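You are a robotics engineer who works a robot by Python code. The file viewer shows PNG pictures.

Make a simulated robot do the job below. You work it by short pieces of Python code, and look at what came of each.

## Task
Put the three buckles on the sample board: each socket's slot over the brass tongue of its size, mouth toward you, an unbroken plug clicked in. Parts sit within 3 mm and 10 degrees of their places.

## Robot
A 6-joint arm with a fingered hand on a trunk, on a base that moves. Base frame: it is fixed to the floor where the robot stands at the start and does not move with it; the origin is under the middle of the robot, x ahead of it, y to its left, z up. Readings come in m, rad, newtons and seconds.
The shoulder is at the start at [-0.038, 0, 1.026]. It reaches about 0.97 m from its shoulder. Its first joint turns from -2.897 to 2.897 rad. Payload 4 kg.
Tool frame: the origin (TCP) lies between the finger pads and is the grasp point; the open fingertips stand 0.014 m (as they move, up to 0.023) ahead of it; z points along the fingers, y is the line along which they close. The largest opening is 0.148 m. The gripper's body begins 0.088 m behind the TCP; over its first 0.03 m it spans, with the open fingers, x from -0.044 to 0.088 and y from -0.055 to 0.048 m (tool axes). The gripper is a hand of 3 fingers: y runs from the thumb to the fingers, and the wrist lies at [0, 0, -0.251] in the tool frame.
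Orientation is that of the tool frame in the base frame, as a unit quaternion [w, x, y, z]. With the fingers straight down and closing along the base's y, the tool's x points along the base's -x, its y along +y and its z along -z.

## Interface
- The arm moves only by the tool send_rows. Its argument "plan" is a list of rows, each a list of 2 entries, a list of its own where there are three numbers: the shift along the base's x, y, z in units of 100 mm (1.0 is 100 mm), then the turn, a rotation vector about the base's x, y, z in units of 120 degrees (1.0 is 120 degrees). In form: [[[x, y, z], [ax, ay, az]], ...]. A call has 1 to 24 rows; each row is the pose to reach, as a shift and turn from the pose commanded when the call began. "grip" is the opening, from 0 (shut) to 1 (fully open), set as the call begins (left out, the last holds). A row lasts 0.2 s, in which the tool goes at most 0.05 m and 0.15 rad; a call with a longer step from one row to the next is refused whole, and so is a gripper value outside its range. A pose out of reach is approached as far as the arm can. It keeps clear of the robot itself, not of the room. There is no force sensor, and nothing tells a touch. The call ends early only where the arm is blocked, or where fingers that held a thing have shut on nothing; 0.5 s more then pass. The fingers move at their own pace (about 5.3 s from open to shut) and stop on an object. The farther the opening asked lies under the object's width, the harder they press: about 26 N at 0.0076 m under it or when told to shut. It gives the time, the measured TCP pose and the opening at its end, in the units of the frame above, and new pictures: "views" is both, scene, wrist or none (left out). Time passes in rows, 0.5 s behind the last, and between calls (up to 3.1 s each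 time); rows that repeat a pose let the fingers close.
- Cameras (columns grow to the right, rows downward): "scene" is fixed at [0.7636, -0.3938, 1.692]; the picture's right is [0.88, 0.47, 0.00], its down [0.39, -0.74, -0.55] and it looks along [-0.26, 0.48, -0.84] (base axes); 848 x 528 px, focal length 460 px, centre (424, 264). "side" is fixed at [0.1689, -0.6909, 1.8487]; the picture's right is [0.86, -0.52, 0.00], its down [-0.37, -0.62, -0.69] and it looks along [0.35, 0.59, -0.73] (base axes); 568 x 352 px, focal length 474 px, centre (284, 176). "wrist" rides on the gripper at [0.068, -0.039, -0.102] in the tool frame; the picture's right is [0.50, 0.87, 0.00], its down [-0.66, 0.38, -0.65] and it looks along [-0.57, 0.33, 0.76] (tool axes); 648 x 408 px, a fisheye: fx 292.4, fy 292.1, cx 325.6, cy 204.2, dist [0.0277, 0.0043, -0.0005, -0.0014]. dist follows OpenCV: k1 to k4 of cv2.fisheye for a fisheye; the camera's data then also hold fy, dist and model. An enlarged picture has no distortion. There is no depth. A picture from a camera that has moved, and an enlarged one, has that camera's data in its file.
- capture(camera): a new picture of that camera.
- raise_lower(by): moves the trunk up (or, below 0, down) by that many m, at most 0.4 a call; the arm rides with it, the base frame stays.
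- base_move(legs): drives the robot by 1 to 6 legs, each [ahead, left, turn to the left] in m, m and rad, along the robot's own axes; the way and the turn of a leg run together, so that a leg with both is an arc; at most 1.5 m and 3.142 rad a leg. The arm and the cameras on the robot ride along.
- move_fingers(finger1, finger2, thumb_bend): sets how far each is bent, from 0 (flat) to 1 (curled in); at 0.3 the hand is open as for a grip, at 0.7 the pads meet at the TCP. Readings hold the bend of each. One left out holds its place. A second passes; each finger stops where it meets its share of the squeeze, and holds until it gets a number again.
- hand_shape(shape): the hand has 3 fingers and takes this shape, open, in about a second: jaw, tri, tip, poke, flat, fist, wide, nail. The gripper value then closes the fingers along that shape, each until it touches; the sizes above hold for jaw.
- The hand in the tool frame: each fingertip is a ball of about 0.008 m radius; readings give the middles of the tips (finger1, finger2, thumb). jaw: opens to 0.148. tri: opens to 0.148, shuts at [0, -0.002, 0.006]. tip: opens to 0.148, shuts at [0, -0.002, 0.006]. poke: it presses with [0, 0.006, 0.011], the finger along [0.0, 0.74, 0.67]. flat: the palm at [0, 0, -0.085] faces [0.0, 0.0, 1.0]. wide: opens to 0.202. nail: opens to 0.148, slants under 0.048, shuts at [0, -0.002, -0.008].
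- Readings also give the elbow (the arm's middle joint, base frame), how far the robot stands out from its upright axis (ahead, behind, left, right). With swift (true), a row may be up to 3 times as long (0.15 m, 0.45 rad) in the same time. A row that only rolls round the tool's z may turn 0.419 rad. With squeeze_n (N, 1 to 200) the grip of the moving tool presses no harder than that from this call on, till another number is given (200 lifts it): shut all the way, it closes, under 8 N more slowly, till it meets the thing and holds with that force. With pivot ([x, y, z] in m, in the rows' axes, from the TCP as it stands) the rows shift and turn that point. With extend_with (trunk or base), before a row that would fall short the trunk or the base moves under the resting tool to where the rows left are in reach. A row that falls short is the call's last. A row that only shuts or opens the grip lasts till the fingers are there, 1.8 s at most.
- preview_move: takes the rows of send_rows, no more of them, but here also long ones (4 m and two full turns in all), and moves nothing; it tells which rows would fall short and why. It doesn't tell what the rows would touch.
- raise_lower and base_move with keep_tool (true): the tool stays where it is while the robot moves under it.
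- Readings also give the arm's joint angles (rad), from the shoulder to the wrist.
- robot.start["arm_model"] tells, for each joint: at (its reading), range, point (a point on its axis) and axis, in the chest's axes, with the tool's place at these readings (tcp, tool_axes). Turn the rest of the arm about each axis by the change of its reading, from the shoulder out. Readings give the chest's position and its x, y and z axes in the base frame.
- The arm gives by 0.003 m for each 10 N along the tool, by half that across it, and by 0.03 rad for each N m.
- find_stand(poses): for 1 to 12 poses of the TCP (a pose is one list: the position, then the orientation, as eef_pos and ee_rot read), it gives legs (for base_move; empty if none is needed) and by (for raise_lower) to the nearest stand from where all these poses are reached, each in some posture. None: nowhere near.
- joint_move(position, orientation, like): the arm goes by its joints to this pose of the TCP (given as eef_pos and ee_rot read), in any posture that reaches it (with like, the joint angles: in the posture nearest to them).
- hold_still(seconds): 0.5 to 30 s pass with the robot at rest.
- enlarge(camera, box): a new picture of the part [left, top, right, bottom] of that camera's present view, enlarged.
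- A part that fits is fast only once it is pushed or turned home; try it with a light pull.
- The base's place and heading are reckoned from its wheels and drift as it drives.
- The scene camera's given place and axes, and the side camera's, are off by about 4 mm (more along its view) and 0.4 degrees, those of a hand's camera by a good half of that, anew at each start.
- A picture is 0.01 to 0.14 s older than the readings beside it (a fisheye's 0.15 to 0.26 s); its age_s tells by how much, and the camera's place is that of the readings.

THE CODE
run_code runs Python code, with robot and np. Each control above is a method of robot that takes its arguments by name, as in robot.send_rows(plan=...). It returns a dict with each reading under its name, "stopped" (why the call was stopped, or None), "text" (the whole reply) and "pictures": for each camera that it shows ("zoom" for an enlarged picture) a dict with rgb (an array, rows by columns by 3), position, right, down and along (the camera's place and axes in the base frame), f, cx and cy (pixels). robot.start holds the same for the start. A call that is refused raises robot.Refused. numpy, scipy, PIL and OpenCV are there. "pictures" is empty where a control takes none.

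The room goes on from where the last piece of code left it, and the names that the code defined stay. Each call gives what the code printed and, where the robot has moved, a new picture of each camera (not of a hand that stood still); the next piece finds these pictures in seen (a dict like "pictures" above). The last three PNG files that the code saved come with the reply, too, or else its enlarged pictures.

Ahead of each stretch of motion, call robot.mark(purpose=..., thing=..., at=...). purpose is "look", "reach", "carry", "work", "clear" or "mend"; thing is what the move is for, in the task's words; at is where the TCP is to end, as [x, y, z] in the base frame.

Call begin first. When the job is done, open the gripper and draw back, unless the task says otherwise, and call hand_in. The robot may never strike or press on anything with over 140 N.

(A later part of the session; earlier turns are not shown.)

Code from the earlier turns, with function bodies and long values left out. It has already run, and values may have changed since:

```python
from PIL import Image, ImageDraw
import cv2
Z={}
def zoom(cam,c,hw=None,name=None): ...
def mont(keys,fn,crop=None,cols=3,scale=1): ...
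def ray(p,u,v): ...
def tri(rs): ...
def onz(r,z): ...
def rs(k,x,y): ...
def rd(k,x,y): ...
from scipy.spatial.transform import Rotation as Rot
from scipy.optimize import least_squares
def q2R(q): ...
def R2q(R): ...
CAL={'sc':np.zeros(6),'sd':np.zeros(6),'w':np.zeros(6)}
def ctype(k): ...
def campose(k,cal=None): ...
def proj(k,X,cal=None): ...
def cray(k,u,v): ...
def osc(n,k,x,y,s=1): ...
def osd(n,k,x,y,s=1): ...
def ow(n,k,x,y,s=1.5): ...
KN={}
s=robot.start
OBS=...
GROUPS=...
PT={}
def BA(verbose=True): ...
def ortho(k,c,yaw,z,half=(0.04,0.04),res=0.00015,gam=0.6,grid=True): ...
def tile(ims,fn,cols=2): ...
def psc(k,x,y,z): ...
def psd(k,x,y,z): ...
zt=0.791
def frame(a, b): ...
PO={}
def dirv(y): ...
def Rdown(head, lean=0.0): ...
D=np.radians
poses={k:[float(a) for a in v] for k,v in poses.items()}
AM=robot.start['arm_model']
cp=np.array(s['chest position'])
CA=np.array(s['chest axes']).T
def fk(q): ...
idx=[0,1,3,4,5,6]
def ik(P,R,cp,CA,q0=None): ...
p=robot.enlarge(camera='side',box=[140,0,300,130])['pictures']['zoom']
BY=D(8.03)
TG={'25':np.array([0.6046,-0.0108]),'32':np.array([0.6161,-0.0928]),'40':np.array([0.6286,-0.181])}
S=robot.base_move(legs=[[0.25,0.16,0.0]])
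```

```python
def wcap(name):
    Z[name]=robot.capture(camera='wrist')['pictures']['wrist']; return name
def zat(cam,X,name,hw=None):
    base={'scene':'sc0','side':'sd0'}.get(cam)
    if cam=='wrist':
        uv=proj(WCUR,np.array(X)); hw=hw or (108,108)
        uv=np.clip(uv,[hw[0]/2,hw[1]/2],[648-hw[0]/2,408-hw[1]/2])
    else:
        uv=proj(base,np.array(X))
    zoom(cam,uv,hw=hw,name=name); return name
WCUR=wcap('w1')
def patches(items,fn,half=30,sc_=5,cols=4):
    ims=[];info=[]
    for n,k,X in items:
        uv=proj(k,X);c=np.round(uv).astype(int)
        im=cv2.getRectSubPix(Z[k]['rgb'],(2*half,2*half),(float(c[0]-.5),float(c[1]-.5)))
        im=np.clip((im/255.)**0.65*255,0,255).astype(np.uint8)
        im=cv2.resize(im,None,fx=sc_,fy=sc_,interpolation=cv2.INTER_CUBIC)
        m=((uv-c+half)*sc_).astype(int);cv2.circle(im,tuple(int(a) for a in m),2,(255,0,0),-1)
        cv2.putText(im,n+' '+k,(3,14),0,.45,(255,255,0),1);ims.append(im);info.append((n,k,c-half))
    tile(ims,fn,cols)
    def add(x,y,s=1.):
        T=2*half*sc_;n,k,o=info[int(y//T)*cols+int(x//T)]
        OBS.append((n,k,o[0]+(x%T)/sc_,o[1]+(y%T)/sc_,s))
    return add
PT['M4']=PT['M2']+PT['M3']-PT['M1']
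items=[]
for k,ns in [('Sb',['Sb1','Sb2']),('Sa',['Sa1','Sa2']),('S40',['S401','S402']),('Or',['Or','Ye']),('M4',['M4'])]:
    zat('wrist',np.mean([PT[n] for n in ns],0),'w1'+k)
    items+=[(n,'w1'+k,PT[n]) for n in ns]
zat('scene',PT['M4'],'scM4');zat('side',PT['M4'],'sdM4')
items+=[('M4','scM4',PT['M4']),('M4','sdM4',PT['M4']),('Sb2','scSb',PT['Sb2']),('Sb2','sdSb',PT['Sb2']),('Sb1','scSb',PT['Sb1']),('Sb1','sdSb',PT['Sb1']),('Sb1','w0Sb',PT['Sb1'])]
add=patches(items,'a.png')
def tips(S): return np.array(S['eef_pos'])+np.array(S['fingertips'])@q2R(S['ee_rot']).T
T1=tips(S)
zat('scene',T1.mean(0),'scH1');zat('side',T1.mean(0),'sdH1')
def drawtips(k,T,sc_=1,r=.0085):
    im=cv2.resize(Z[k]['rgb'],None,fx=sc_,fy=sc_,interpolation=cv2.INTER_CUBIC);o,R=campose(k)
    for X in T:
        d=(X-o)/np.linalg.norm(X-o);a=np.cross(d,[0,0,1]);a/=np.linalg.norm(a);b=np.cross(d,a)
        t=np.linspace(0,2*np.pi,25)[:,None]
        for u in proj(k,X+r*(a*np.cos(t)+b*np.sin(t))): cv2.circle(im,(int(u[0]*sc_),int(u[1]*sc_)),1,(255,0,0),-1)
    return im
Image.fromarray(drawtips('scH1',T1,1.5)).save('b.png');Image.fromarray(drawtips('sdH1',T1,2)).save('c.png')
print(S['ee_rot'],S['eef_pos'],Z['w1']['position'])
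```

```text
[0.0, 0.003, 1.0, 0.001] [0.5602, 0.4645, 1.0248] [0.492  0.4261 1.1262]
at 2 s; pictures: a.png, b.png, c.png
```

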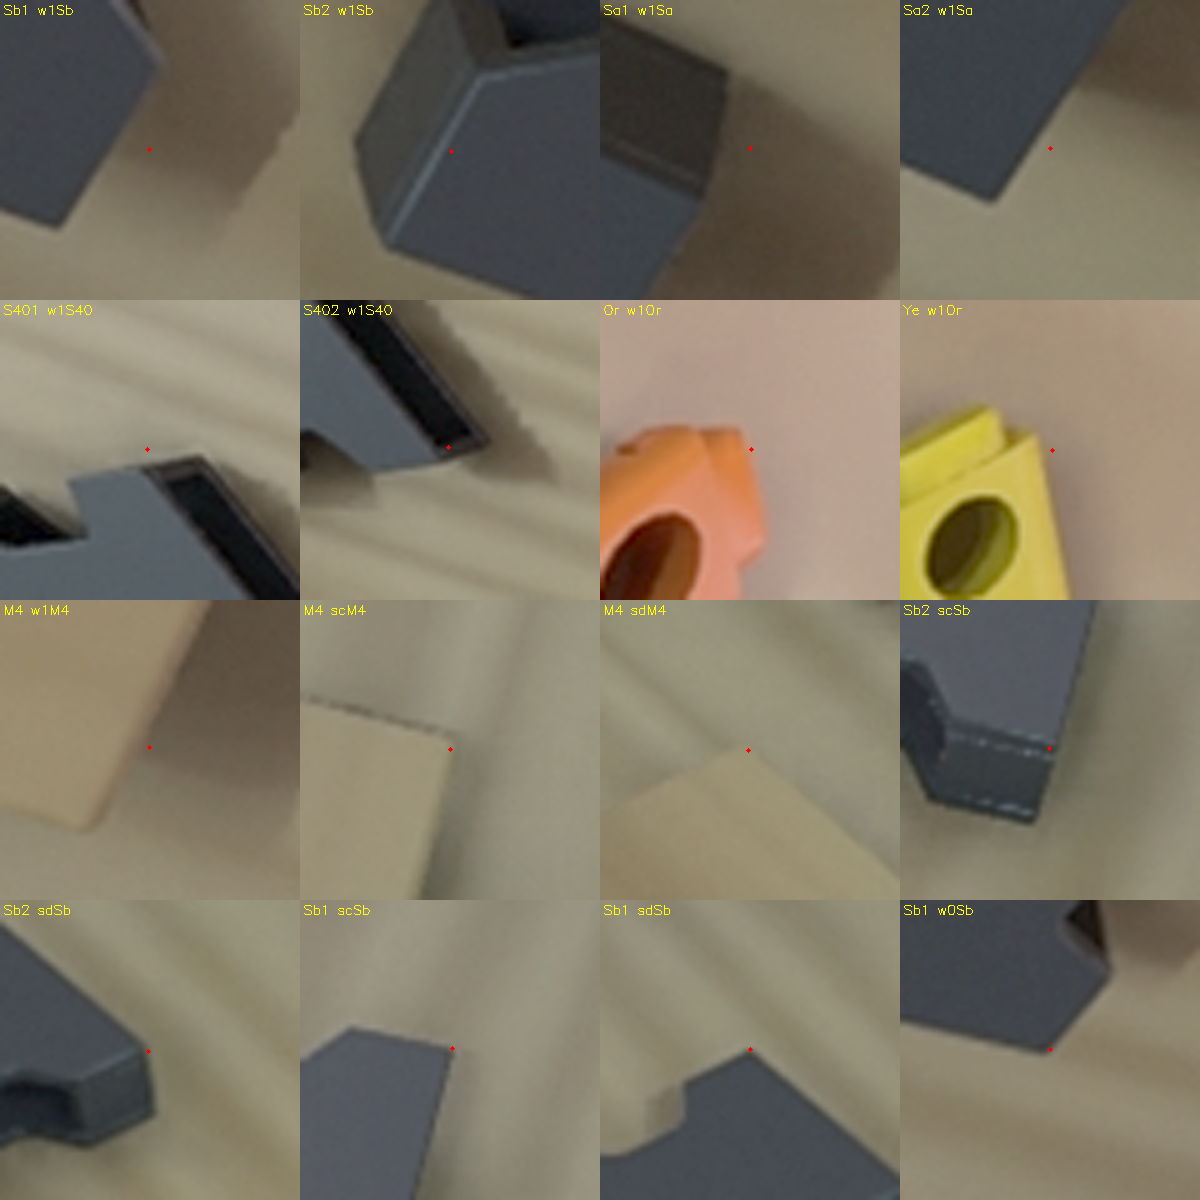

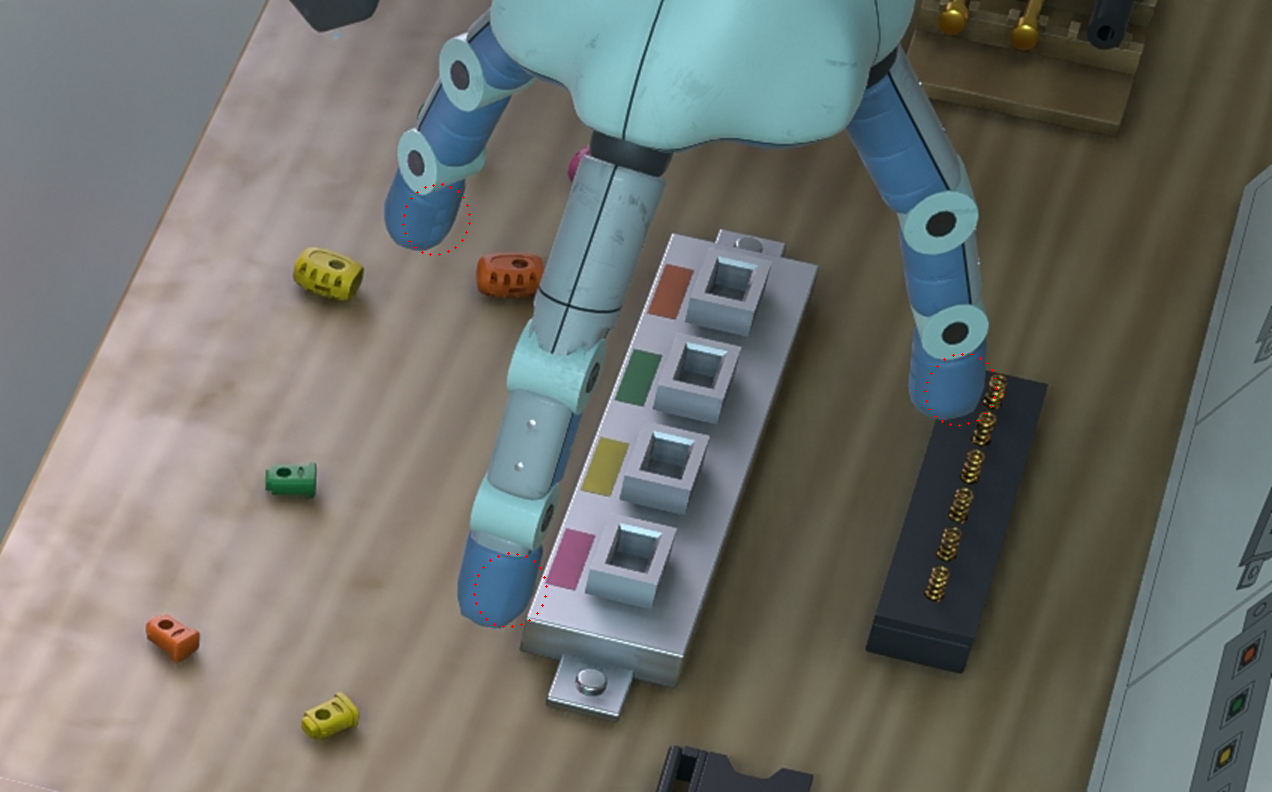

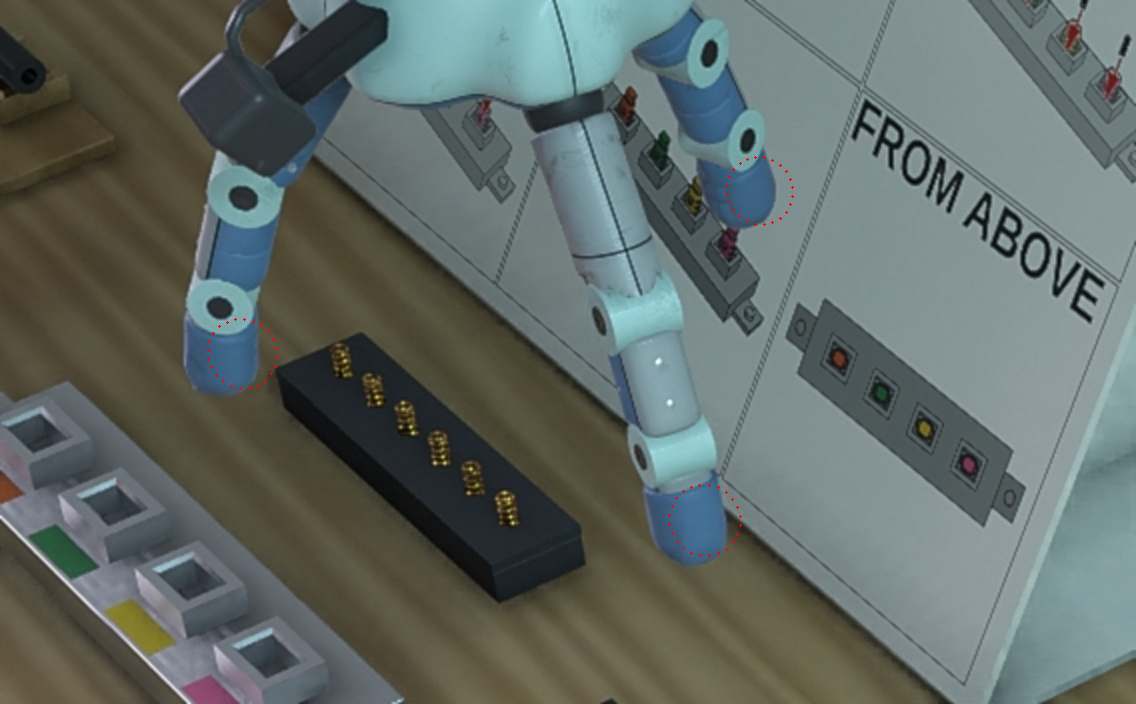

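```python
for xy in [(60,230),(385,246),(703,200),(993,204),(139,466),(431,462),(652,568),(972,547),(90,834),(454,735),(741,742)]: add(*xy,s=1.)
OBS[:]=[o for o in OBS if not (o[0]=='Sb2' and o[1] in('scSb','sdSb'))]
add(1052,741);add(144,1047)
for i,n in enumerate(['f1_1','f2_1','th_1']): KN[n]=T1[i]
OBS+=[('f1_1','scH1',420/1.5,214/1.5,3),('f2_1','scH1',945/1.5,384/1.5,3),('th_1','scH1',496/1.5,590/1.5,3),('f1_1','sdH1',222/2,358/2,2.5),('f2_1','sdH1',740/2,194/2,2.5),('th_1','sdH1',690/2,528/2,2.5)]
OBS+=[('f1_1','w1',988/2,205/2,1.5),('th_1','w1',315/2,205/2,1.5),('f2_1','w1',651/2,563/2,1.5)]
CAL['odo']=np.zeros(4)
import re
def wid(k): return re.match(r'w\d+',k).group(0)
def odo(X,cal):
    c=cal['odo'];R=Rot.from_rotvec([0,0,c[3]]).as_matrix();b=np.array([.25,.16,0]);return R@(X-b)+b+c[:3],R
def campose(k,cal=None):
    cal=cal or CAL;p=Z[k]; c=cal[ctype(k)]
    if '_R' not in p:
        U,_,Vt=np.linalg.svd(np.c_[p['right'],p['down'],p['along']]); p['_R']=U@Vt
    R=p['_R'];o=p['position']+R@c[:3];R=R@Rot.from_rotvec(c[3:]).as_matrix()
    if k[0]=='w' and wid(k) in cal:
        e=cal[wid(k)];o=o+e[:3];R=Rot.from_rotvec(e[3:]).as_matrix()@R
    if k[0]!='w' or wid(k)=='w0':
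        o,Q=odo(o,cal);R=Q@R
    return o,R
def BA(verbose=True):
    names=sorted({o[0] for o in OBS}-set(KN))
    for n in names:
        if n not in PT: PT[n]=tri([cray(o[1],o[2],o[3]) for o in OBS if o[0]==n])[0]
    for o in OBS:
        if o[1][0]=='w': CAL.setdefault(wid(o[1]),np.zeros(6))
    keys=list(CAL);sz=np.cumsum([0]+[len(CAL[k]) for k in keys]);N=sz[-1]
    pri={'sc':[.003,.003,.005]+[.005]*3,'sd':[.003,.003,.005]+[.005]*3,'w':[.0016,.0016,.0025]+[.003]*3,'odo':[.01,.01,.0003,.02]}
    sg=np.concatenate([pri.get(k,[.0003]*3+[.001]*3) for k in keys])
    x0=np.r_[np.concatenate([CAL[k] for k in keys]),np.concatenate([PT[n] for n in names])]
    byk={}
    for i,o in enumerate(OBS): byk.setdefault(o[1],[]).append(i)
    UV=np.array([o[2:4] for o in OBS]);SG=np.array([o[4] for o in OBS])[:,None]
    def f(x):
        cal={k:x[sz[i]:sz[i+1]] for i,k in enumerate(keys)}
        P={n:x[N+3*i:N+3+3*i] for i,n in enumerate(names)}
        for n in KN: P[n]=odo(KN[n],cal)[0] if n.endswith('_0') else KN[n]
        uv=np.zeros_like(UV)
        for k,I in byk.items(): uv[I]=proj(k,np.array([P[OBS[i][0]] for i in I]),cal)
        r=[((uv-UV)/SG).ravel()]
        for g,s in GROUPS:
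            z=np.array([P[n][2] for n in g]); r.append((z-z.mean())/s)
        r.append(x[:N]/sg)
        return np.concatenate(r)
    S=least_squares(f,x0,x_scale=1e-3,loss='soft_l1',f_scale=2,max_nfev=25,ftol=1e-4)
    x=S.x; sd_=np.sqrt(np.diag(np.linalg.inv(S.jac.T@S.jac)))
    for i,k in enumerate(keys):
        CAL[k]=x[sz[i]:sz[i+1]];print(k,CAL[k],sd_[sz[i]:sz[i+1]])
    for i,n in enumerate(names):
        PT[n]=x[N+3*i:N+3+3*i]
        if verbose: print(n,PT[n],sd_[N+3*i:N+3+3*i])
    r=f(x)
    print('big:',[(o[0],o[1],np.round(r[2*i:2*i+2]*o[4],1)) for i,o in enumerate(OBS) if np.abs(r[2*i:2*i+2]).max()>1.5])
GROUPS[0]=(['M1','M2','M3','M4'],.0002)
BA()
```

```text
sc [-0.0026 -0.0014  0.0006 -0.0024  0.0031  0.0022] [0.0019 0.0017 0.0029 0.0015 0.0018 0.0018]
sd [-0.0017 -0.0015  0.0063  0.0016 -0.0043 -0.0006] [0.0022 0.0018 0.0035 0.0013 0.0016 0.0017]
w [ 0.      0.0009 -0.0009  0.0028  0.0006 -0.0008] [0.0006 0.0006 0.0006 0.0015 0.0019 0.0017]
odo [ 0.004   0.0007  0.0001 -0.0035] [0.0011 0.0013 0.0003 0.002 ]
w0 [-0.     -0.0001  0.0001 -0.0003 -0.0001  0.0002] [0.0003 0.0003 0.0003 0.0009 0.0009 0.001 ]
w1 [ 0.      0.0001 -0.      0.0001  0.0004 -0.0001] [0.0003 0.0003 0.0003 0.0009 0.0009 0.001 ]
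B1 [0.4598 0.017  0.7923] [0.0013 0.0014 0.0012]
B2 [0.6402 0.0418 0.7923] [0.0012 0.0013 0.0012]
B3 [ 0.6767 -0.224   0.7923] [0.0018 0.0019 0.0012]
B4 [ 0.4958 -0.2487  0.7923] [0.0018 0.002  0.0012]
M1 [0.4201 0.2493 0.7892] [0.0009 0.0009 0.0011]
M2 [0.3865 0.4946 0.7892] [0.0007 0.001  0.0011]
M3 [0.705  0.2878 0.7892] [0.0009 0.0008 0.0011]
M4 [0.6716 0.5343 0.7893] [0.0007 0.0008 0.0011]
Or [0.4033 0.5853 0.7869] [0.0007 0.0009 0.0012]
P401 [0.5088 0.1229 0.7915] [0.001  0.0012 0.0013]
P402 [0.5567 0.1242 0.7915] [0.001  0.0011 0.0013]
Pc1 [ 0.7518 -0.2147  0.791 ] [0.0018 0.0019 0.0013]
Pc2 [ 0.7346 -0.2434  0.7907] [0.0018 0.002  0.0013]
S401 [0.7269 0.1414 0.791 ] [0.0011 0.0011 0.0012]
S402 [0.7659 0.1697 0.7917] [0.0011 0.0011 0.0012]
Sa1 [0.7523 0.4958 0.791 ] [0.0009 0.0008 0.0011]
Sa2 [0.7927 0.4945 0.7908] [0.001  0.0009 0.0011]
Sb1 [0.6118 0.6131 0.7905] [0.0007 0.001  0.0012]
Sb2 [0.617  0.5796 0.7909] [0.0006 0.0009 0.0012]
Ye [0.4647 0.5709 0.7867] [0.0006 0.0009 0.0012]
big: [('Sa1', 'w0Sa', array([ 2.8, -0.6])), ('th_0', 'scH0', array([-0.3, -4.8])), ('f2_0', 'sdH0', array([1.5, 4.5]))]
at 2 s; pictures: none, as the robot has not moved
```

```python
from scipy.interpolate import PchipInterpolator
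def updPO():
    PO['S40']=frame(PT['S402'],PT['S401']);PO['Sa']=frame(PT['Sa2'],PT['Sa1']);PO['Sb']=frame(PT['Sb2'],PT['Sb1'])
    PO['P40']=frame(PT['P402'],PT['P401']);PO['Pc']=frame(PT['Pc1'],PT['Pc2'])
    PO['Pa']=frame(psc('Pa',174,815,zt),psc('Pa',360,765,zt))
updPO()
LOG=[]
def cur(): return np.array(S['eef_pos']),q2R(S['ee_rot'])
def ease(n,a=.25):
    t=(np.arange(n)+.5)/n;v=np.minimum(1,np.minimum(t,1-t)/a);return np.cumsum(v)/v.sum()
def bez(P,t):
    P=[np.array(p,float) for p in P]
    while len(P)>1: P=[(1-t)*a+t*b for a,b in zip(P,P[1:])]
    return P[0]
def plan(P1,R1,via=(),n=None,P0=None,R0=None,vmax=.042,wmax=.13,a=.25,rot=(0,0),ar=None):
    if P0 is None: P0,R0=cur()
    ts=np.linspace(0,1,400);C=np.array([bez([P0,*via,P1],t) for t in ts]);L=np.r_[0,np.cumsum(np.linalg.norm(np.diff(C,axis=0),axis=1))]+ts*1e-9
    rv=Rot.from_matrix(R1@R0.T).as_rotvec()
    ar=ar or a
    if n is None: n=int(min(24,max(3,np.ceil(L[-1]/vmax/(1-a)),np.ceil(np.linalg.norm(rv)/wmax/(1-ar))+sum(rot))))
    e=ease(n,a);er=np.r_[np.zeros(rot[0]),ease(n-sum(rot),ar),np.ones(rot[1])]
    Ps=np.array([[np.interp(x*L[-1],L,C[:,j]) for j in range(3)] for x in e])
    return [(p-P0,rv*x) for p,x in zip(Ps,er)]
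def rows(pl): return [[[float(x) for x in d*10],[float(x) for x in r/D(120)]] for d,r in pl]
NW=[1]
def send(pl,**kw):
    global S,WCUR
    S=robot.send_rows(plan=rows(pl),**kw); after()
def after():
    global WCUR
    NW[0]+=1;WCUR=wcap('w%d'%NW[0]);P,R=cur()
    LOG.append((WCUR,{k:v for k,v in S.items() if k!='pictures'}))
    print(WCUR,'t',S['t'],'stopped',S['stopped'],'pos',S['eef_pos'],'rot',S['ee_rot'],'head %.2f'%np.degrees(np.arctan2(R[1,1],R[0,1])),'z',R[:,2],'\n width',S['width'],'bend',S['bend'],S['fingertips'],'\n q',S['joint angles'],'chest',S['chest position'],'cam in tool',R.T@(Z[WCUR]['position']-P))
c,h,_=PO['Sb'];print(c,np.degrees(h))
Rg=Rdown(h,D(4));Pg=np.r_[c+0.007*dirv(h),0.80]
Ph=Pg+[0,0,0.03]
pl=plan(Ph,Rg,via=[Ph+[0,0,.12]],rot=(0,2))
print(len(pl),robot.preview_move(plan=rows(pl))['text'])
robot.mark(purpose='reach',thing='25 mm socket',at=[float(x) for x in Pg])
send(pl,grip=0.31)
```

```text
[0.6144 0.5964] -171.10118990537165
20 every row is in reach
fingertips at the last pose, as now bent (base frame): [[0.578, 0.519, 0.827], [0.556, 0.659, 0.827], [0.688, 0.608, 0.819]]
w2 t 6.7 stopped None pos [0.6086, 0.5962, 0.8306] rot [0.026, 0.758, -0.651, -0.022] head -171.32 z [-0.0672 -0.0108 -0.9977] 
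 width 0.045 bend [0.58, 0.58, 0.58] [[0.0268, 0.0148, 0.0057], [-0.0272, 0.0156, 0.0058], [-0.0002, -0.0306, 0.0068]] 
 q [-0.845, 0.696, 0.0, 1.377, -0.117, 1.0, -2.395] chest [0.1831, 0.1602, 1.0329] cam in tool [ 0.0684 -0.0372 -0.1013]
at 7 s; pictures: scene, wrist, side
```

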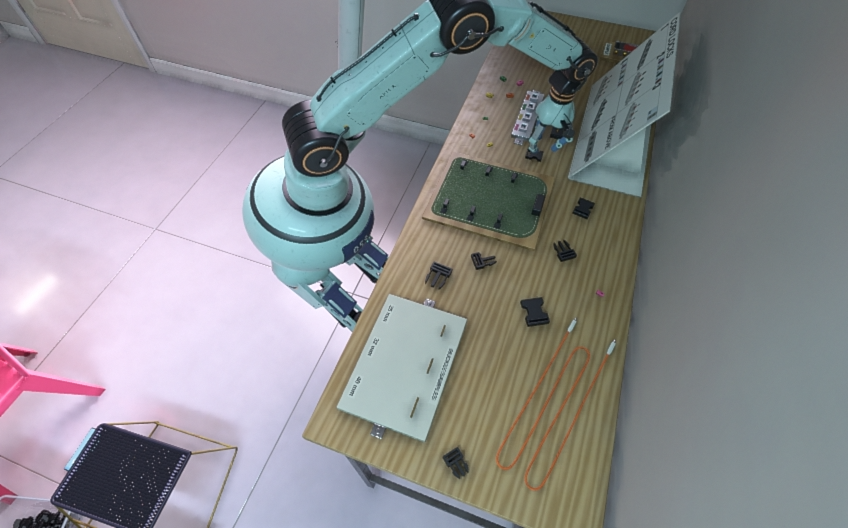

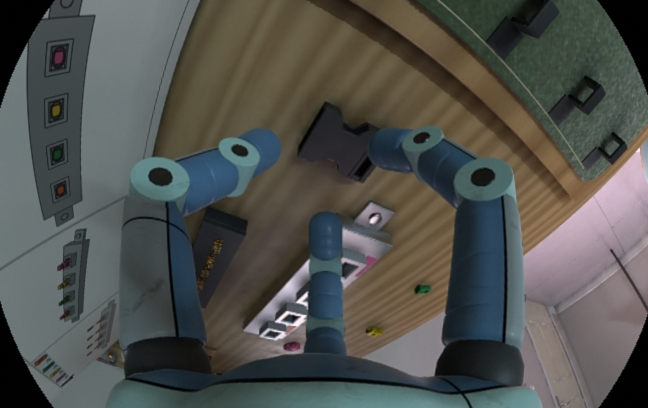

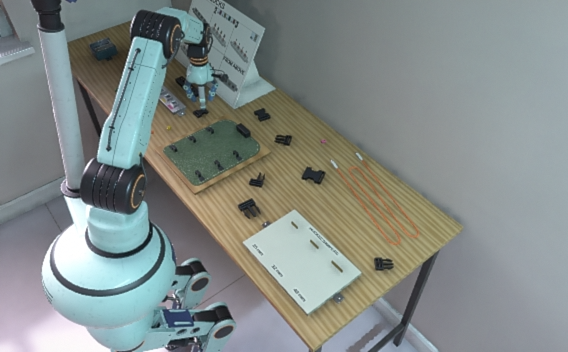

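```python
a_=np.arctan2(0.6535,0.757)
rad=np.array([np.cos(D(-30)),np.sin(D(-30)),0])
MR=np.c_[[.5,np.sqrt(.75),0],-rad*np.cos(a_)-np.array([0,0,np.sin(a_)]),-rad*np.sin(a_)+np.array([0,0,np.cos(a_)])]
MP=0.078*rad+[0,0,-0.102]
def toolof(k):
    p=Z[k];U,_,Vt=np.linalg.svd(np.c_[p['right'],p['down'],p['along']]);R=U@Vt@MR.T
    return p['position']-R@MP,R
def cur(): return toolof(WCUR)
def tips(S_=None):
    P,R=cur();return P+np.array(S['fingertips'])@R.T
for k in ['w0','w1','w2']: print(toolof(k)[0],np.array(R2q(toolof(k)[1])))
X=np.r_[c+0.015*dirv(h),0.79]
zat('wrist',X,'w2Sb',hw=(140,140));zat('scene',X+[0,0,.03],'scH2');zat('side',X+[0,0,.03],'sdH2')
add=patches([(n,'w2Sb',PT[n]) for n in ['Sb1','Sb2']],'a.png')
Image.fromarray(np.clip((Z['w2Sb']['rgb']/255.)**.65*255,0,255).astype(np.uint8)).resize((1296,1296),Image.BICUBIC).save('b.png')
T2=tips()
tile([drawtips('scH2',T2,2)[178:878,498:1198],drawtips('sdH2',T2,2)[:700,218:918]],'c.png')
```

```text
[0.308  0.3072 1.0244] [ 0.0001  0.0001  1.     -0.0005]
[0.5598 0.4648 1.0242] [ 0.0005  0.002   1.     -0.0003]
[0.6067 0.5952 0.8302] [ 0.0262  0.7581 -0.6512 -0.0229]
at 7 s; pictures: a.png, b.png, c.png
```

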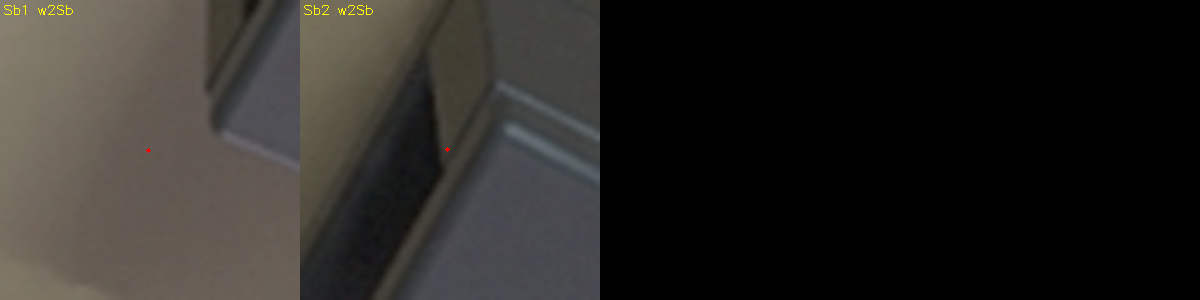

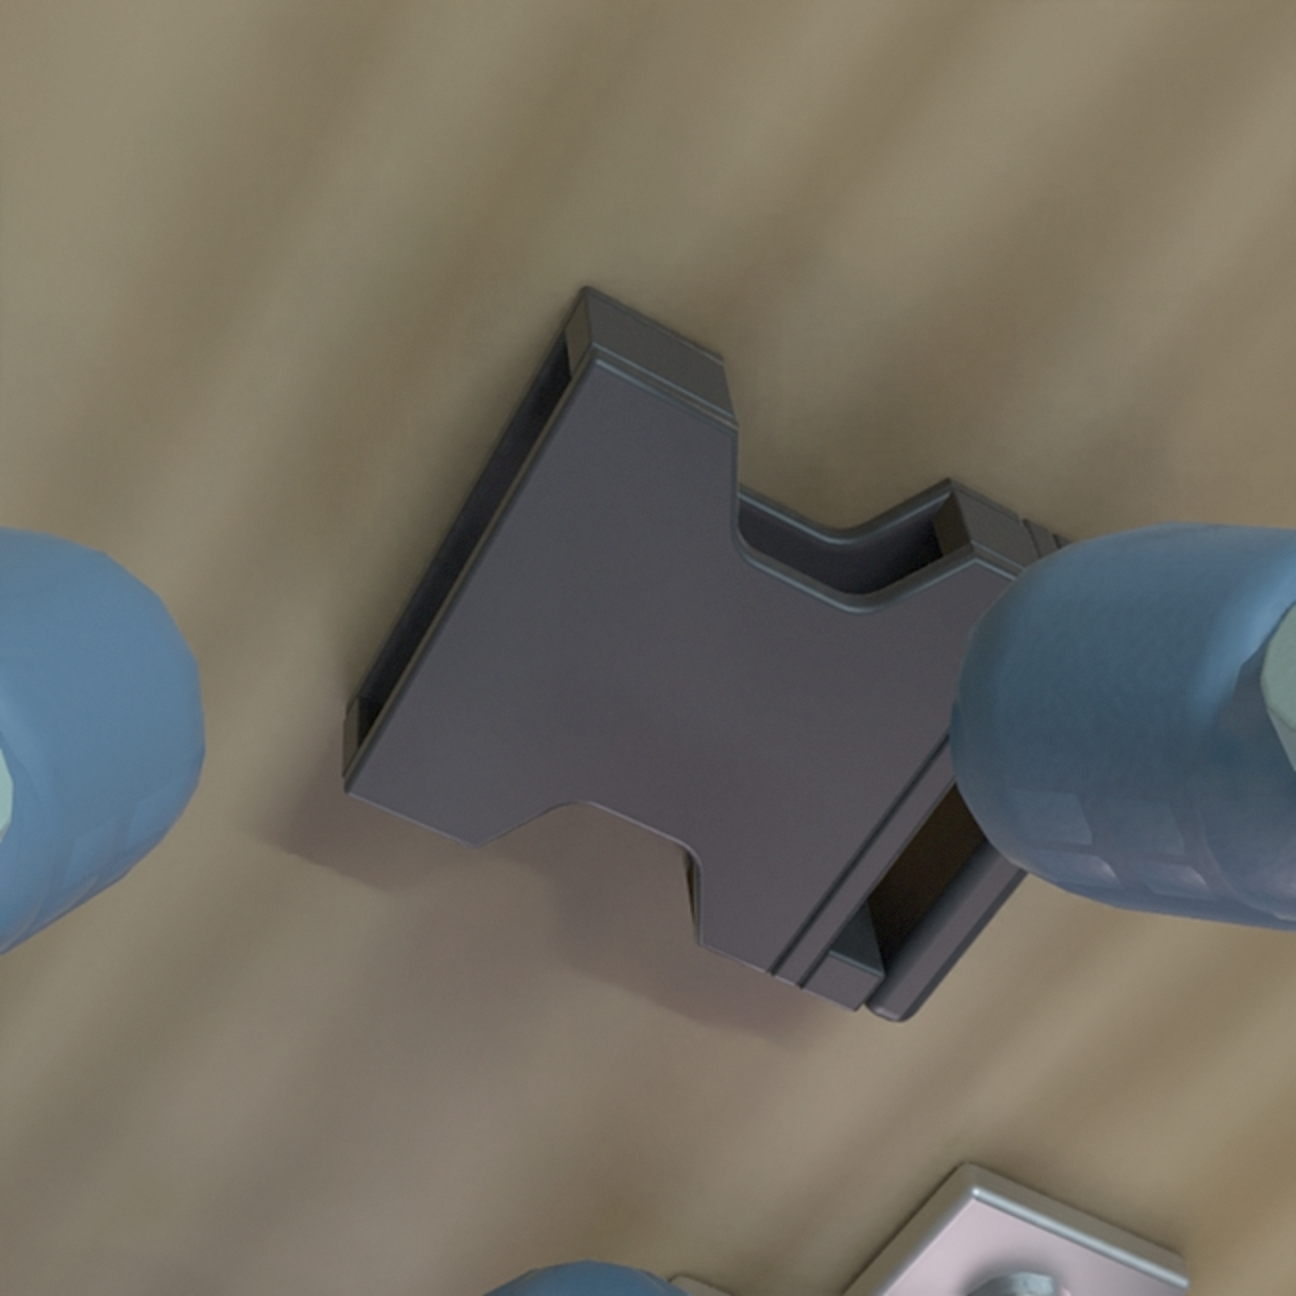

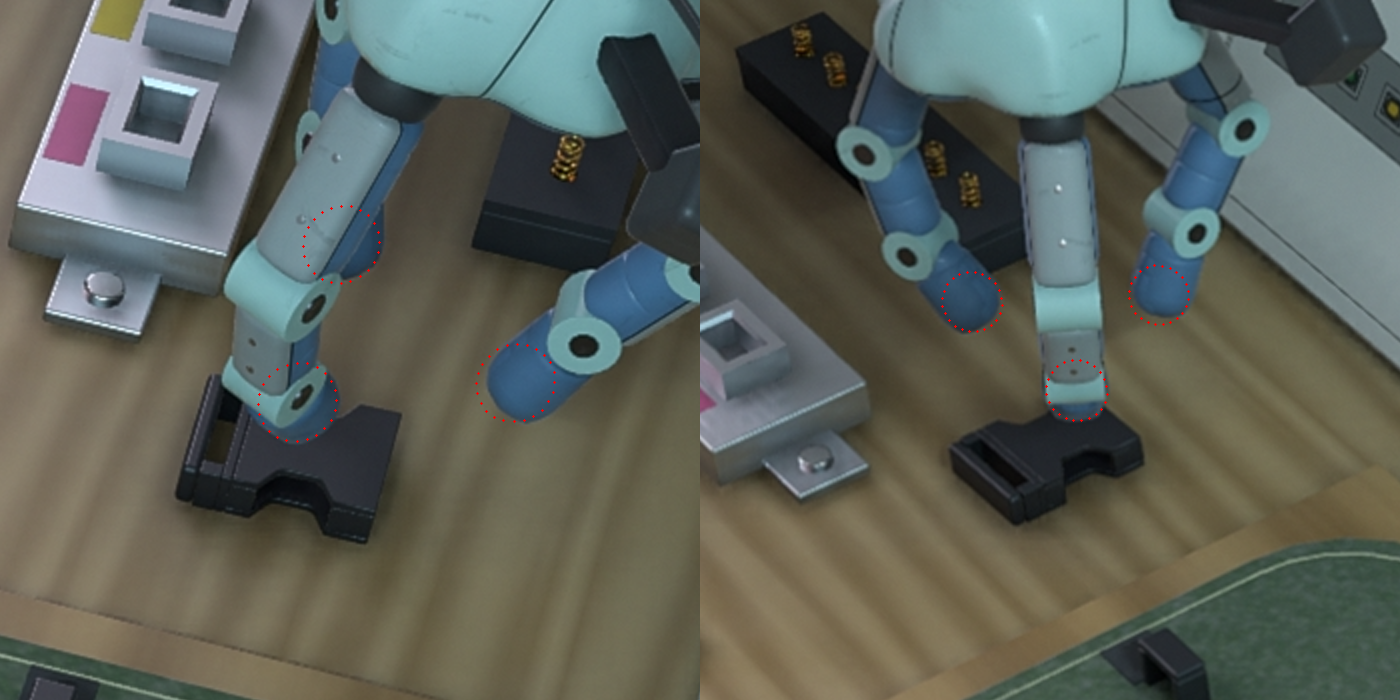

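```python
add(212,128,2.5);add(503,118,2.5)
for i,n in enumerate(['f1_2','f2_2','th_2']): KN[n]=T2[i]
OBS+=[('th_2','scH2',(523+498)/2,(383+178)/2,2.5),('f2_2','sdH2',(970-700+218)/2,303/2,2),('th_2','sdH2',(1163-700+218)/2,290/2,2)]
BA(False)
for n in ['Sb1','Sb2','Sa1','S401','B1','Pc1']: print(n,PT[n])
updPO();c,h,w=PO['Sb'];print(c,np.degrees(h),w)
o,d=cray('w2Sb',587/2,286/2);X=PT['Sb2'];t=(X[:2]-o[:2])@d[:2]/(d[:2]@d[:2]);print('bottom',o+t*d)
zt=(PT['Sb1'][2]+PT['Sb2'][2])/2
tile([ortho(k,c+0.02*dirv(h),h,zt,(.035,.025),.0001) for k in ['w2Sb','w1Sb','scSb','sdSb']],'a.png')
im=drawtips('w2',tips(),3,r=.008);Image.fromarray(im[250:850,550:1450]).save('b.png')
```

```text
sc [-0.0019 -0.0017  0.0014 -0.0025  0.0022  0.0025] [0.0019 0.0017 0.0025 0.0015 0.0016 0.0017]
sd [-0.002  -0.0023  0.0074  0.001  -0.0042 -0.0007] [0.0021 0.0017 0.0031 0.0013 0.0015 0.0017]
w [-0.0003  0.0013 -0.0011  0.0038 -0.0001 -0.0011] [0.0005 0.0005 0.0006 0.0015 0.0017 0.0017]
odo [ 0.0041  0.0009  0.0001 -0.0036] [0.001  0.0012 0.0003 0.002 ]
w0 [-0.0001 -0.0001  0.0001 -0.0001 -0.0002  0.0001] [0.0003 0.0003 0.0003 0.0009 0.0009 0.001 ]
w1 [-0.0001  0.0001 -0.0001 -0.0002  0.0008  0.    ] [0.0003 0.0003 0.0003 0.0009 0.0009 0.001 ]
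w2 [-0.      0.0001  0.0001  0.0002  0.0001 -0.0001] [0.0003 0.0003 0.0003 0.001  0.001  0.001 ]
big: [('Sa1', 'w0Sa', array([ 2.7, -0.5])), ('th_0', 'scH0', array([-0.1, -4.7]))]
Sb1 [0.6114 0.6119 0.7912]
Sb2 [0.6167 0.5787 0.7914]
Sa1 [0.7518 0.495  0.7915]
S401 [0.7265 0.1411 0.7918]
B1 [0.4597 0.017  0.793 ]
Pc1 [ 0.7514 -0.2143  0.7916]
[0.6141 0.5953] -170.78858954938121 0.033626333448767455
bottom [0.6167 0.5787 0.781 ]
at 7 s; pictures: a.png, b.png
```

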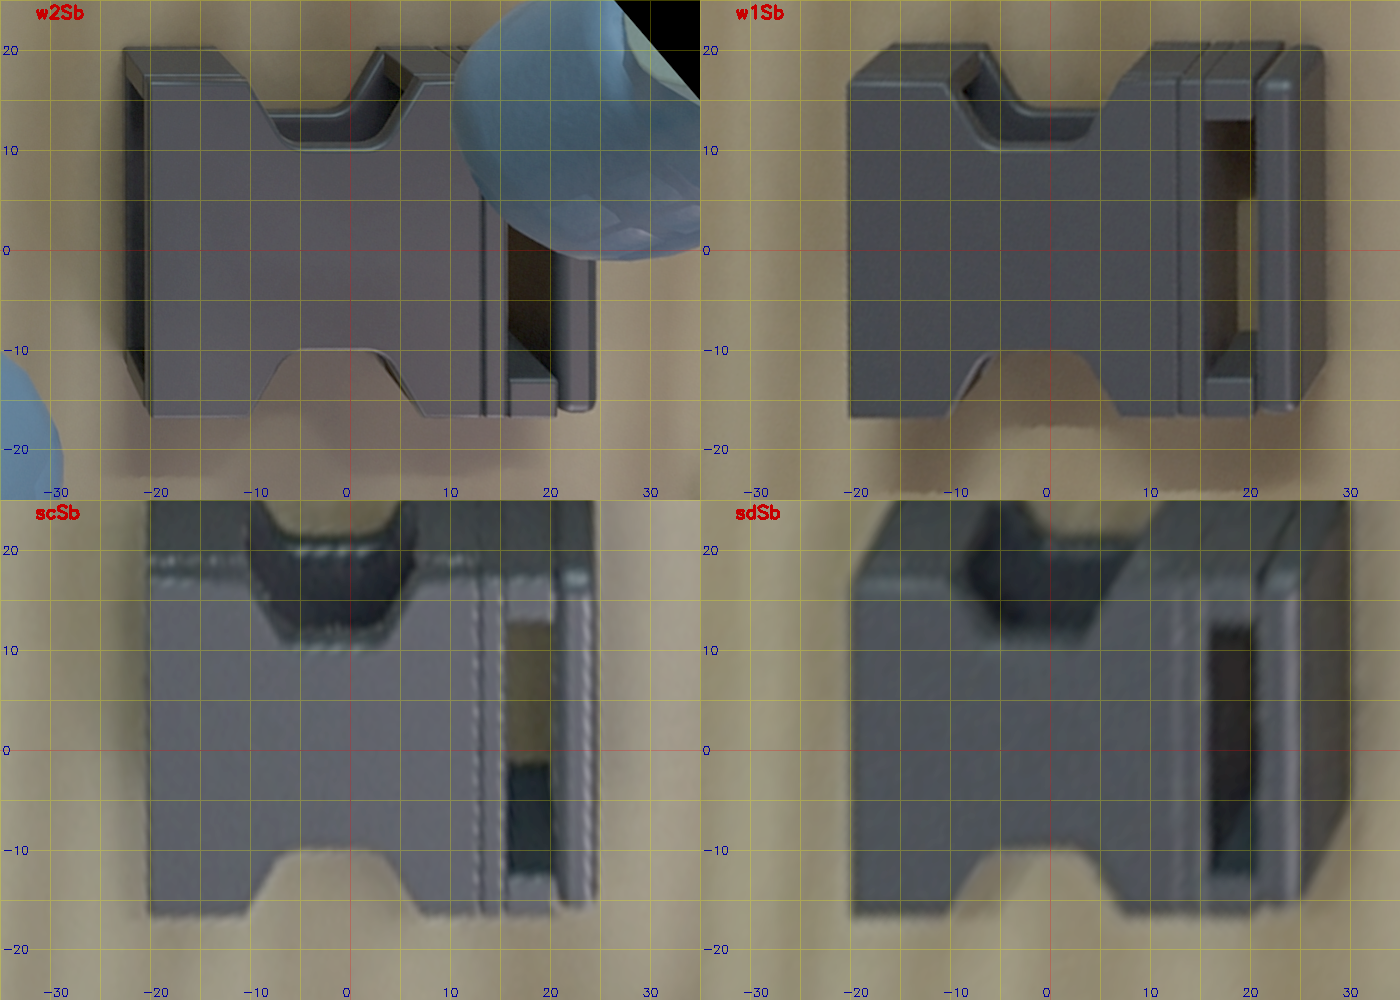

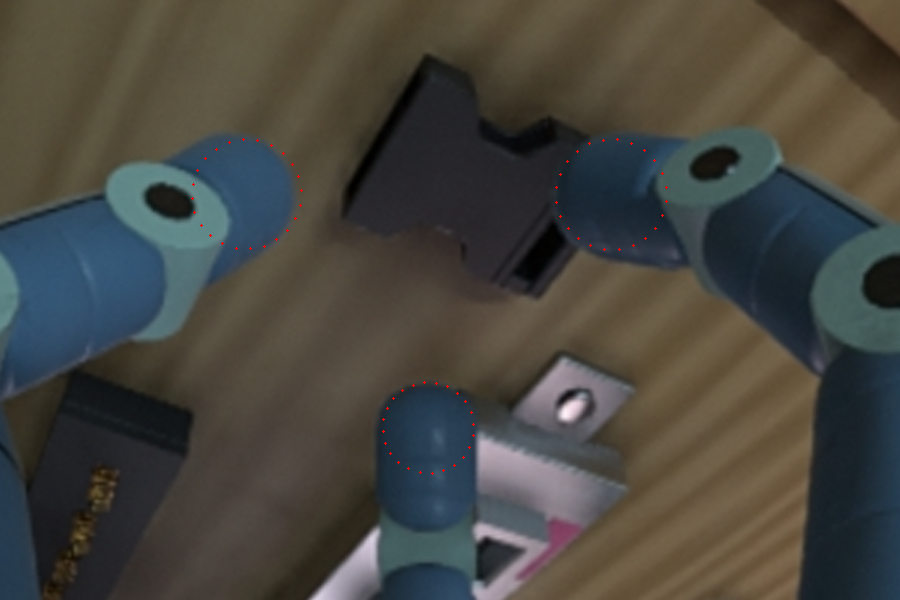

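```python
ZT=0.7805
h=D(-170.9)
Pg=np.r_[c+0.0075*dirv(h),ZT+0.0088+0.006]
send(plan(Pg,Rdown(h),n=5,a=.4))
print(cur()[0],Pg,tips())
def hold(n=1): return [(np.zeros(3),np.zeros(3))]*n
send(hold(1),grip=0,squeeze_n=15)
print(tips())
zat('wrist',np.r_[c+0.018*dirv(h),0.79],WCUR+'z',hw=(190,190))
def showz(k,fn='a.png',s=1.6,g=.65): Image.fromarray(cv2.resize(np.clip((Z[k]['rgb']/255.)**g*255,0,255).astype(np.uint8),None,fx=s,fy=s,interpolation=cv2.INTER_CUBIC)).save(fn)
showz(WCUR+'z')
```

```text
w3 t 8.0 stopped None pos [0.6076, 0.5942, 0.7945] rot [0.0, 0.762, -0.648, 0.0] head -170.79 z [-0.     -0.0013 -1.    ] 
 width 0.0453 bend [0.58, 0.57, 0.58] [[0.0268, 0.0148, 0.0057], [-0.0272, 0.0156, 0.0058], [-0.0002, -0.0306, 0.0068]] 
 q [-0.852, 0.717, 0.0, 1.456, -0.188, 0.853, -2.339] chest [0.1831, 0.1603, 1.0329] cam in tool [ 0.0675 -0.039  -0.102 ]
[0.6083 0.5956 0.7947] [0.6067 0.5941 0.7953] [[0.598  0.5668 0.7891]
 [0.5885 0.6199 0.7889]
 [0.6385 0.6007 0.7879]]
w4 t 9.9 stopped None pos [0.6075, 0.5942, 0.7942] rot [-0.001, 0.762, -0.648, 0.001] head -170.81 z [ 0.001  -0.0014 -1.    ] 
 width 0.0177 bend [0.64, 0.65, 0.66] [[0.0171, 0.0092, 0.0061], [-0.0142, 0.0081, 0.0064], [0.0001, -0.0142, 0.0044]] 
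 q [-0.852, 0.717, 0.0, 1.457, -0.19, 0.852, -2.337] chest [0.1831, 0.1603, 1.0328] cam in tool [ 0.0675 -0.039  -0.102 ]
[[0.6019 0.5773 0.7883]
 [0.598  0.6083 0.7879]
 [0.6223 0.5978 0.79  ]]
at 10 s; pictures: scene, wrist, side, a.png
```

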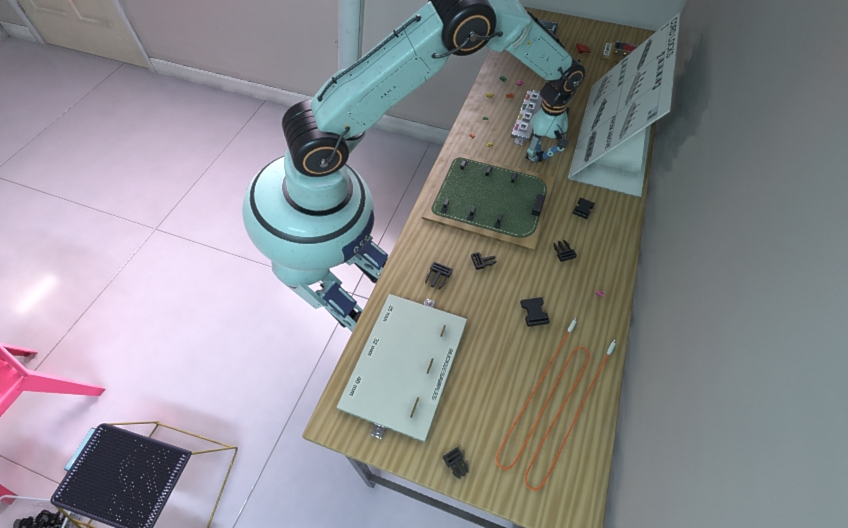

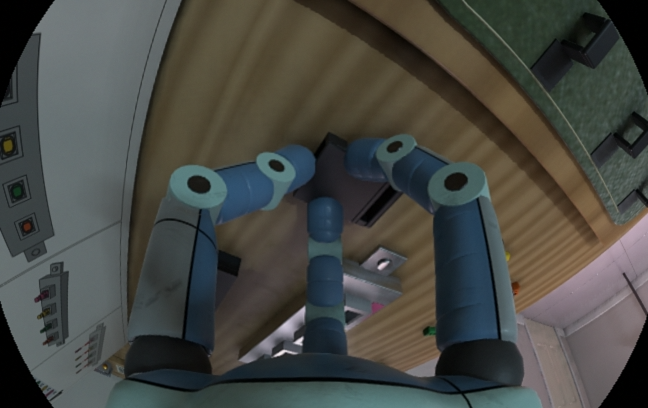

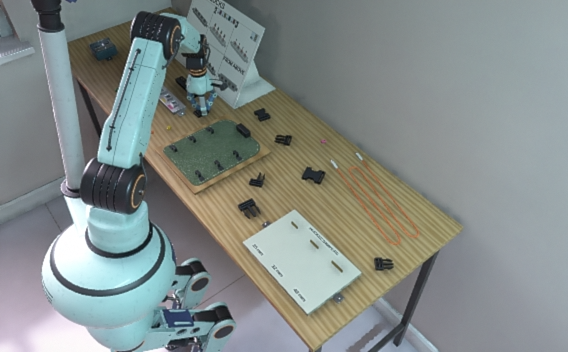

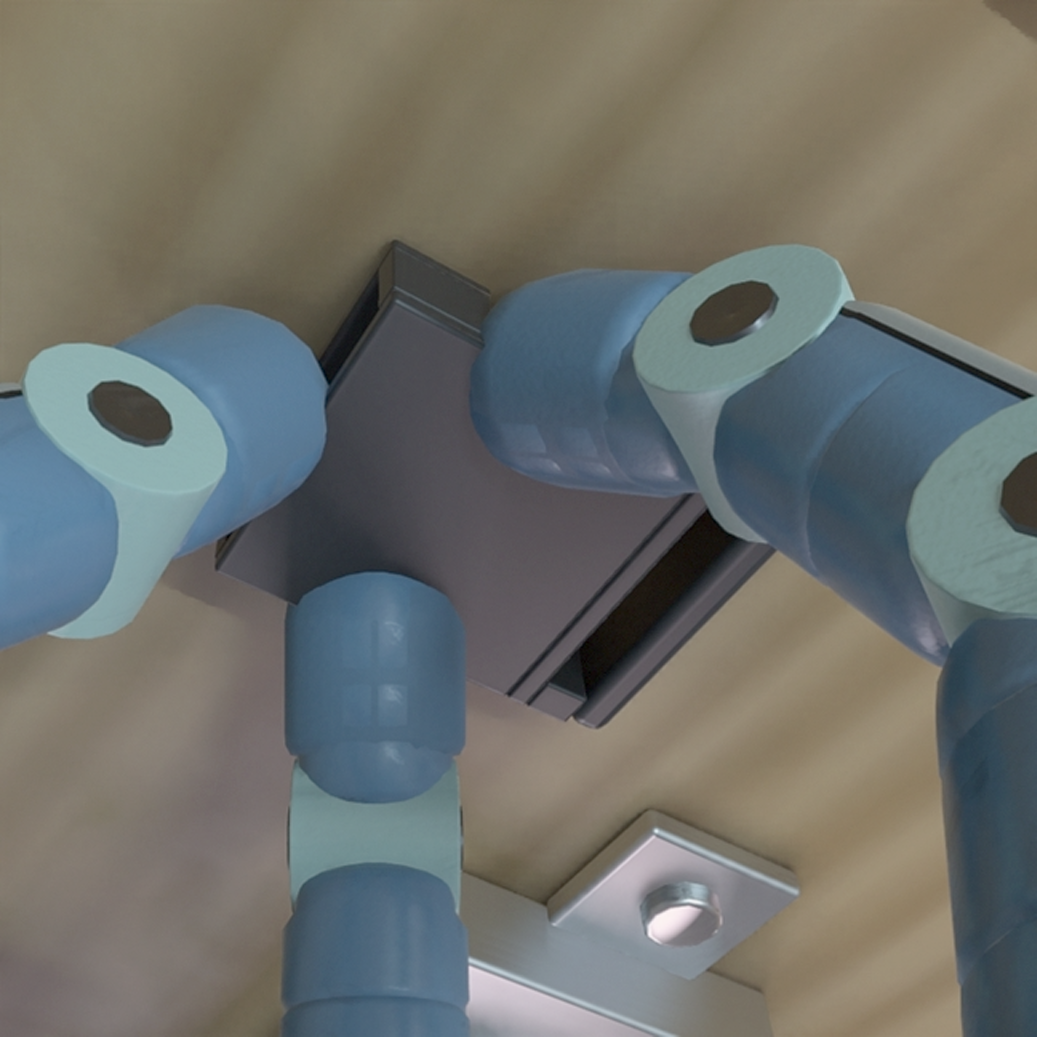

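```python
CMD=[np.array([0.6076,0.5945,0.7950]),Rdown(D(-170.85))]
def plan(P1,R1,via=(),n=None,vmax=.042,wmax=.13,a=.25,rot=(0,0),ar=None,rv=None):
    P0,R0=CMD
    ts=np.linspace(0,1,400);C=np.array([bez([P0,*via,P1],t) for t in ts]);L=np.r_[0,np.cumsum(np.linalg.norm(np.diff(C,axis=0),axis=1))]+ts*1e-9
    if rv is None: rv=Rot.from_matrix(R1@R0.T).as_rotvec()
    else:
        r=Rot.from_matrix(R1@R0.T).as_rotvec()
        rv=r if r[2]*rv>0 else r*(1-2*np.pi/np.linalg.norm(r))
    ar=ar or a
    if n is None: n=int(min(24,max(3,np.ceil(L[-1]/vmax/(1-a)),np.ceil(np.linalg.norm(rv)/wmax/(1-ar))+sum(rot))))
    e=ease(n,a);er=np.r_[np.zeros(rot[0]),ease(n-sum(rot),ar),np.ones(rot[1])]
    Ps=np.array([[np.interp(x*L[-1],L,C[:,j]) for j in range(3)] for x in e])
    return [(p-P0,rv*x) for p,x in zip(Ps,er)]
def send(pl,**kw):
    global S
    S=robot.send_rows(plan=rows(pl),**kw)
    CMD[0]=CMD[0]+pl[-1][0];CMD[1]=Rot.from_rotvec(pl[-1][1]).as_matrix()@CMD[1]
    if S['stopped']: print('!!!',S['text'])
    after()
def after():
    global WCUR
    NW[0]+=1;WCUR=wcap('w%d'%NW[0]);P,R=cur()
    LOG.append((WCUR,{k:v for k,v in S.items() if k!='pictures'},CMD[0].copy(),CMD[1].copy()))
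    print(WCUR,'t',S['t'],'stopped',S['stopped'],'cmd',CMD[0],'eef-cmd',np.round((S['eef_pos']-CMD[0])*1e3,1),'cam-cmd',np.round((P-CMD[0])*1e3,1),'drot deg',np.round(np.degrees(Rot.from_matrix(R@CMD[1].T).as_rotvec()),2),'\n width',S['width'],'bend',S['bend'],S['fingertips'],'\n q',S['joint angles'],'chest',S['chest position'])
for k,a,b in [('25',(774,816),(640,1001)),('32',(244,323),(649,616)),('40',(747,363),(1065,1035))]:
    osc('Tn'+k,'T'+k,*a);osd('Tn'+k,'T'+k,*b)
    PT['Tn'+k]=tri([cray(*o[1:4]) for o in OBS[-2:]])[0]
def updTG():
    global BY
    d=PT['B2']-PT['B1']+PT['B3']-PT['B4'];e=PT['B1']-PT['B4']+PT['B2']-PT['B3']
    BY=(np.arctan2(d[1],d[0])+np.arctan2(e[1],e[0])-np.pi/2)/2
    for k,l in [('25',.011),('32',.0145),('40',.0185)]: TG[k]=PT['Tn'+k][:2]+l*dirv(BY+np.pi/2)
    print(np.degrees(BY),TG,[PT['Tn'+k][2] for k in TG])
updTG()
up=np.array([0,0,1.])
P1=np.r_[TG['25']-0.031*dirv(BY),0.826];P0=CMD[0]
pl=plan(P1,Rdown(BY),via=[P0+.07*up,P0+.12*up,P1+.08*up,P1+.04*up],n=24,ar=.07,rot=(1,0),rv=-1,a=.28)
print(np.round([np.r_[P0+d,r[2]] for d,r in pl],3))
print(robot.preview_move(plan=rows(pl))['text'])
robot.mark(purpose='carry',thing='25 mm socket',at=[float(P1[0]),float(P1[1]),0.808])
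send(pl)
```

```text
7.778986036510711 {'25': array([ 0.6074, -0.0102]), '32': array([ 0.6185, -0.0916]), '40': array([ 0.6306, -0.1794])} [np.float64(0.8062165483358437), np.float64(0.8058039095040729), np.float64(0.8055874501222967)]
[[ 0.608  0.594  0.798 -0.   ]
 [ 0.608  0.594  0.807 -0.046]
 [ 0.607  0.592  0.821 -0.183]
 [ 0.607  0.582  0.838 -0.33 ]
 [ 0.606  0.561  0.854 -0.478]
 [ 0.604  0.531  0.865 -0.625]
 [ 0.603  0.494  0.874 -0.772]
 [ 0.601  0.456  0.88  -0.92 ]
 [ 0.599  0.417  0.885 -1.067]
 [ 0.597  0.378  0.888 -1.214]
 [ 0.595  0.339  0.889 -1.362]
 [ 0.593  0.3    0.89  -1.509]
 [ 0.591  0.261  0.89  -1.656]
 [ 0.589  0.222  0.889 -1.804]
 [ 0.587  0.183  0.887 -1.951]
 [ 0.585  0.144  0.885 -2.098]
 [ 0.583  0.105  0.881 -2.246]
 [ 0.581  0.068  0.875 -2.393]
 [ 0.579  0.037  0.868 -2.54 ]
 [ 0.578  0.012  0.86  -2.688]
 [ 0.577 -0.005  0.85  -2.835]
 [ 0.577 -0.013  0.838 -2.982]
 [ 0.577 -0.014  0.829 -3.12 ]
 [ 0.577 -0.014  0.826 -3.166]]
every row is in reach
fingertips at the last pose, as now bent (base frame): [[0.583, 0.004, 0.82], [0.586, -0.027, 0.82], [0.563, -0.016, 0.821]]
w5 t 15.2 stopped None cmd [ 0.5767 -0.0143  0.826 ] eef-cmd [0.7 0.  0.8] cam-cmd [0.2 1.  0.2] drot deg [-0.05  0.13  0.32] 
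 width 0.0173 bend [0.65, 0.66, 0.66] [[0.0162, 0.0086, 0.0055], [-0.0133, 0.0082, 0.0051], [0.0002, -0.0134, 0.005]] 
 q [0.456, 0.258, 0.0, 2.159, 0.152, 0.562, -0.724] chest [0.1832, 0.1602, 1.0329]
at 15 s; pictures: scene, wrist, side
```

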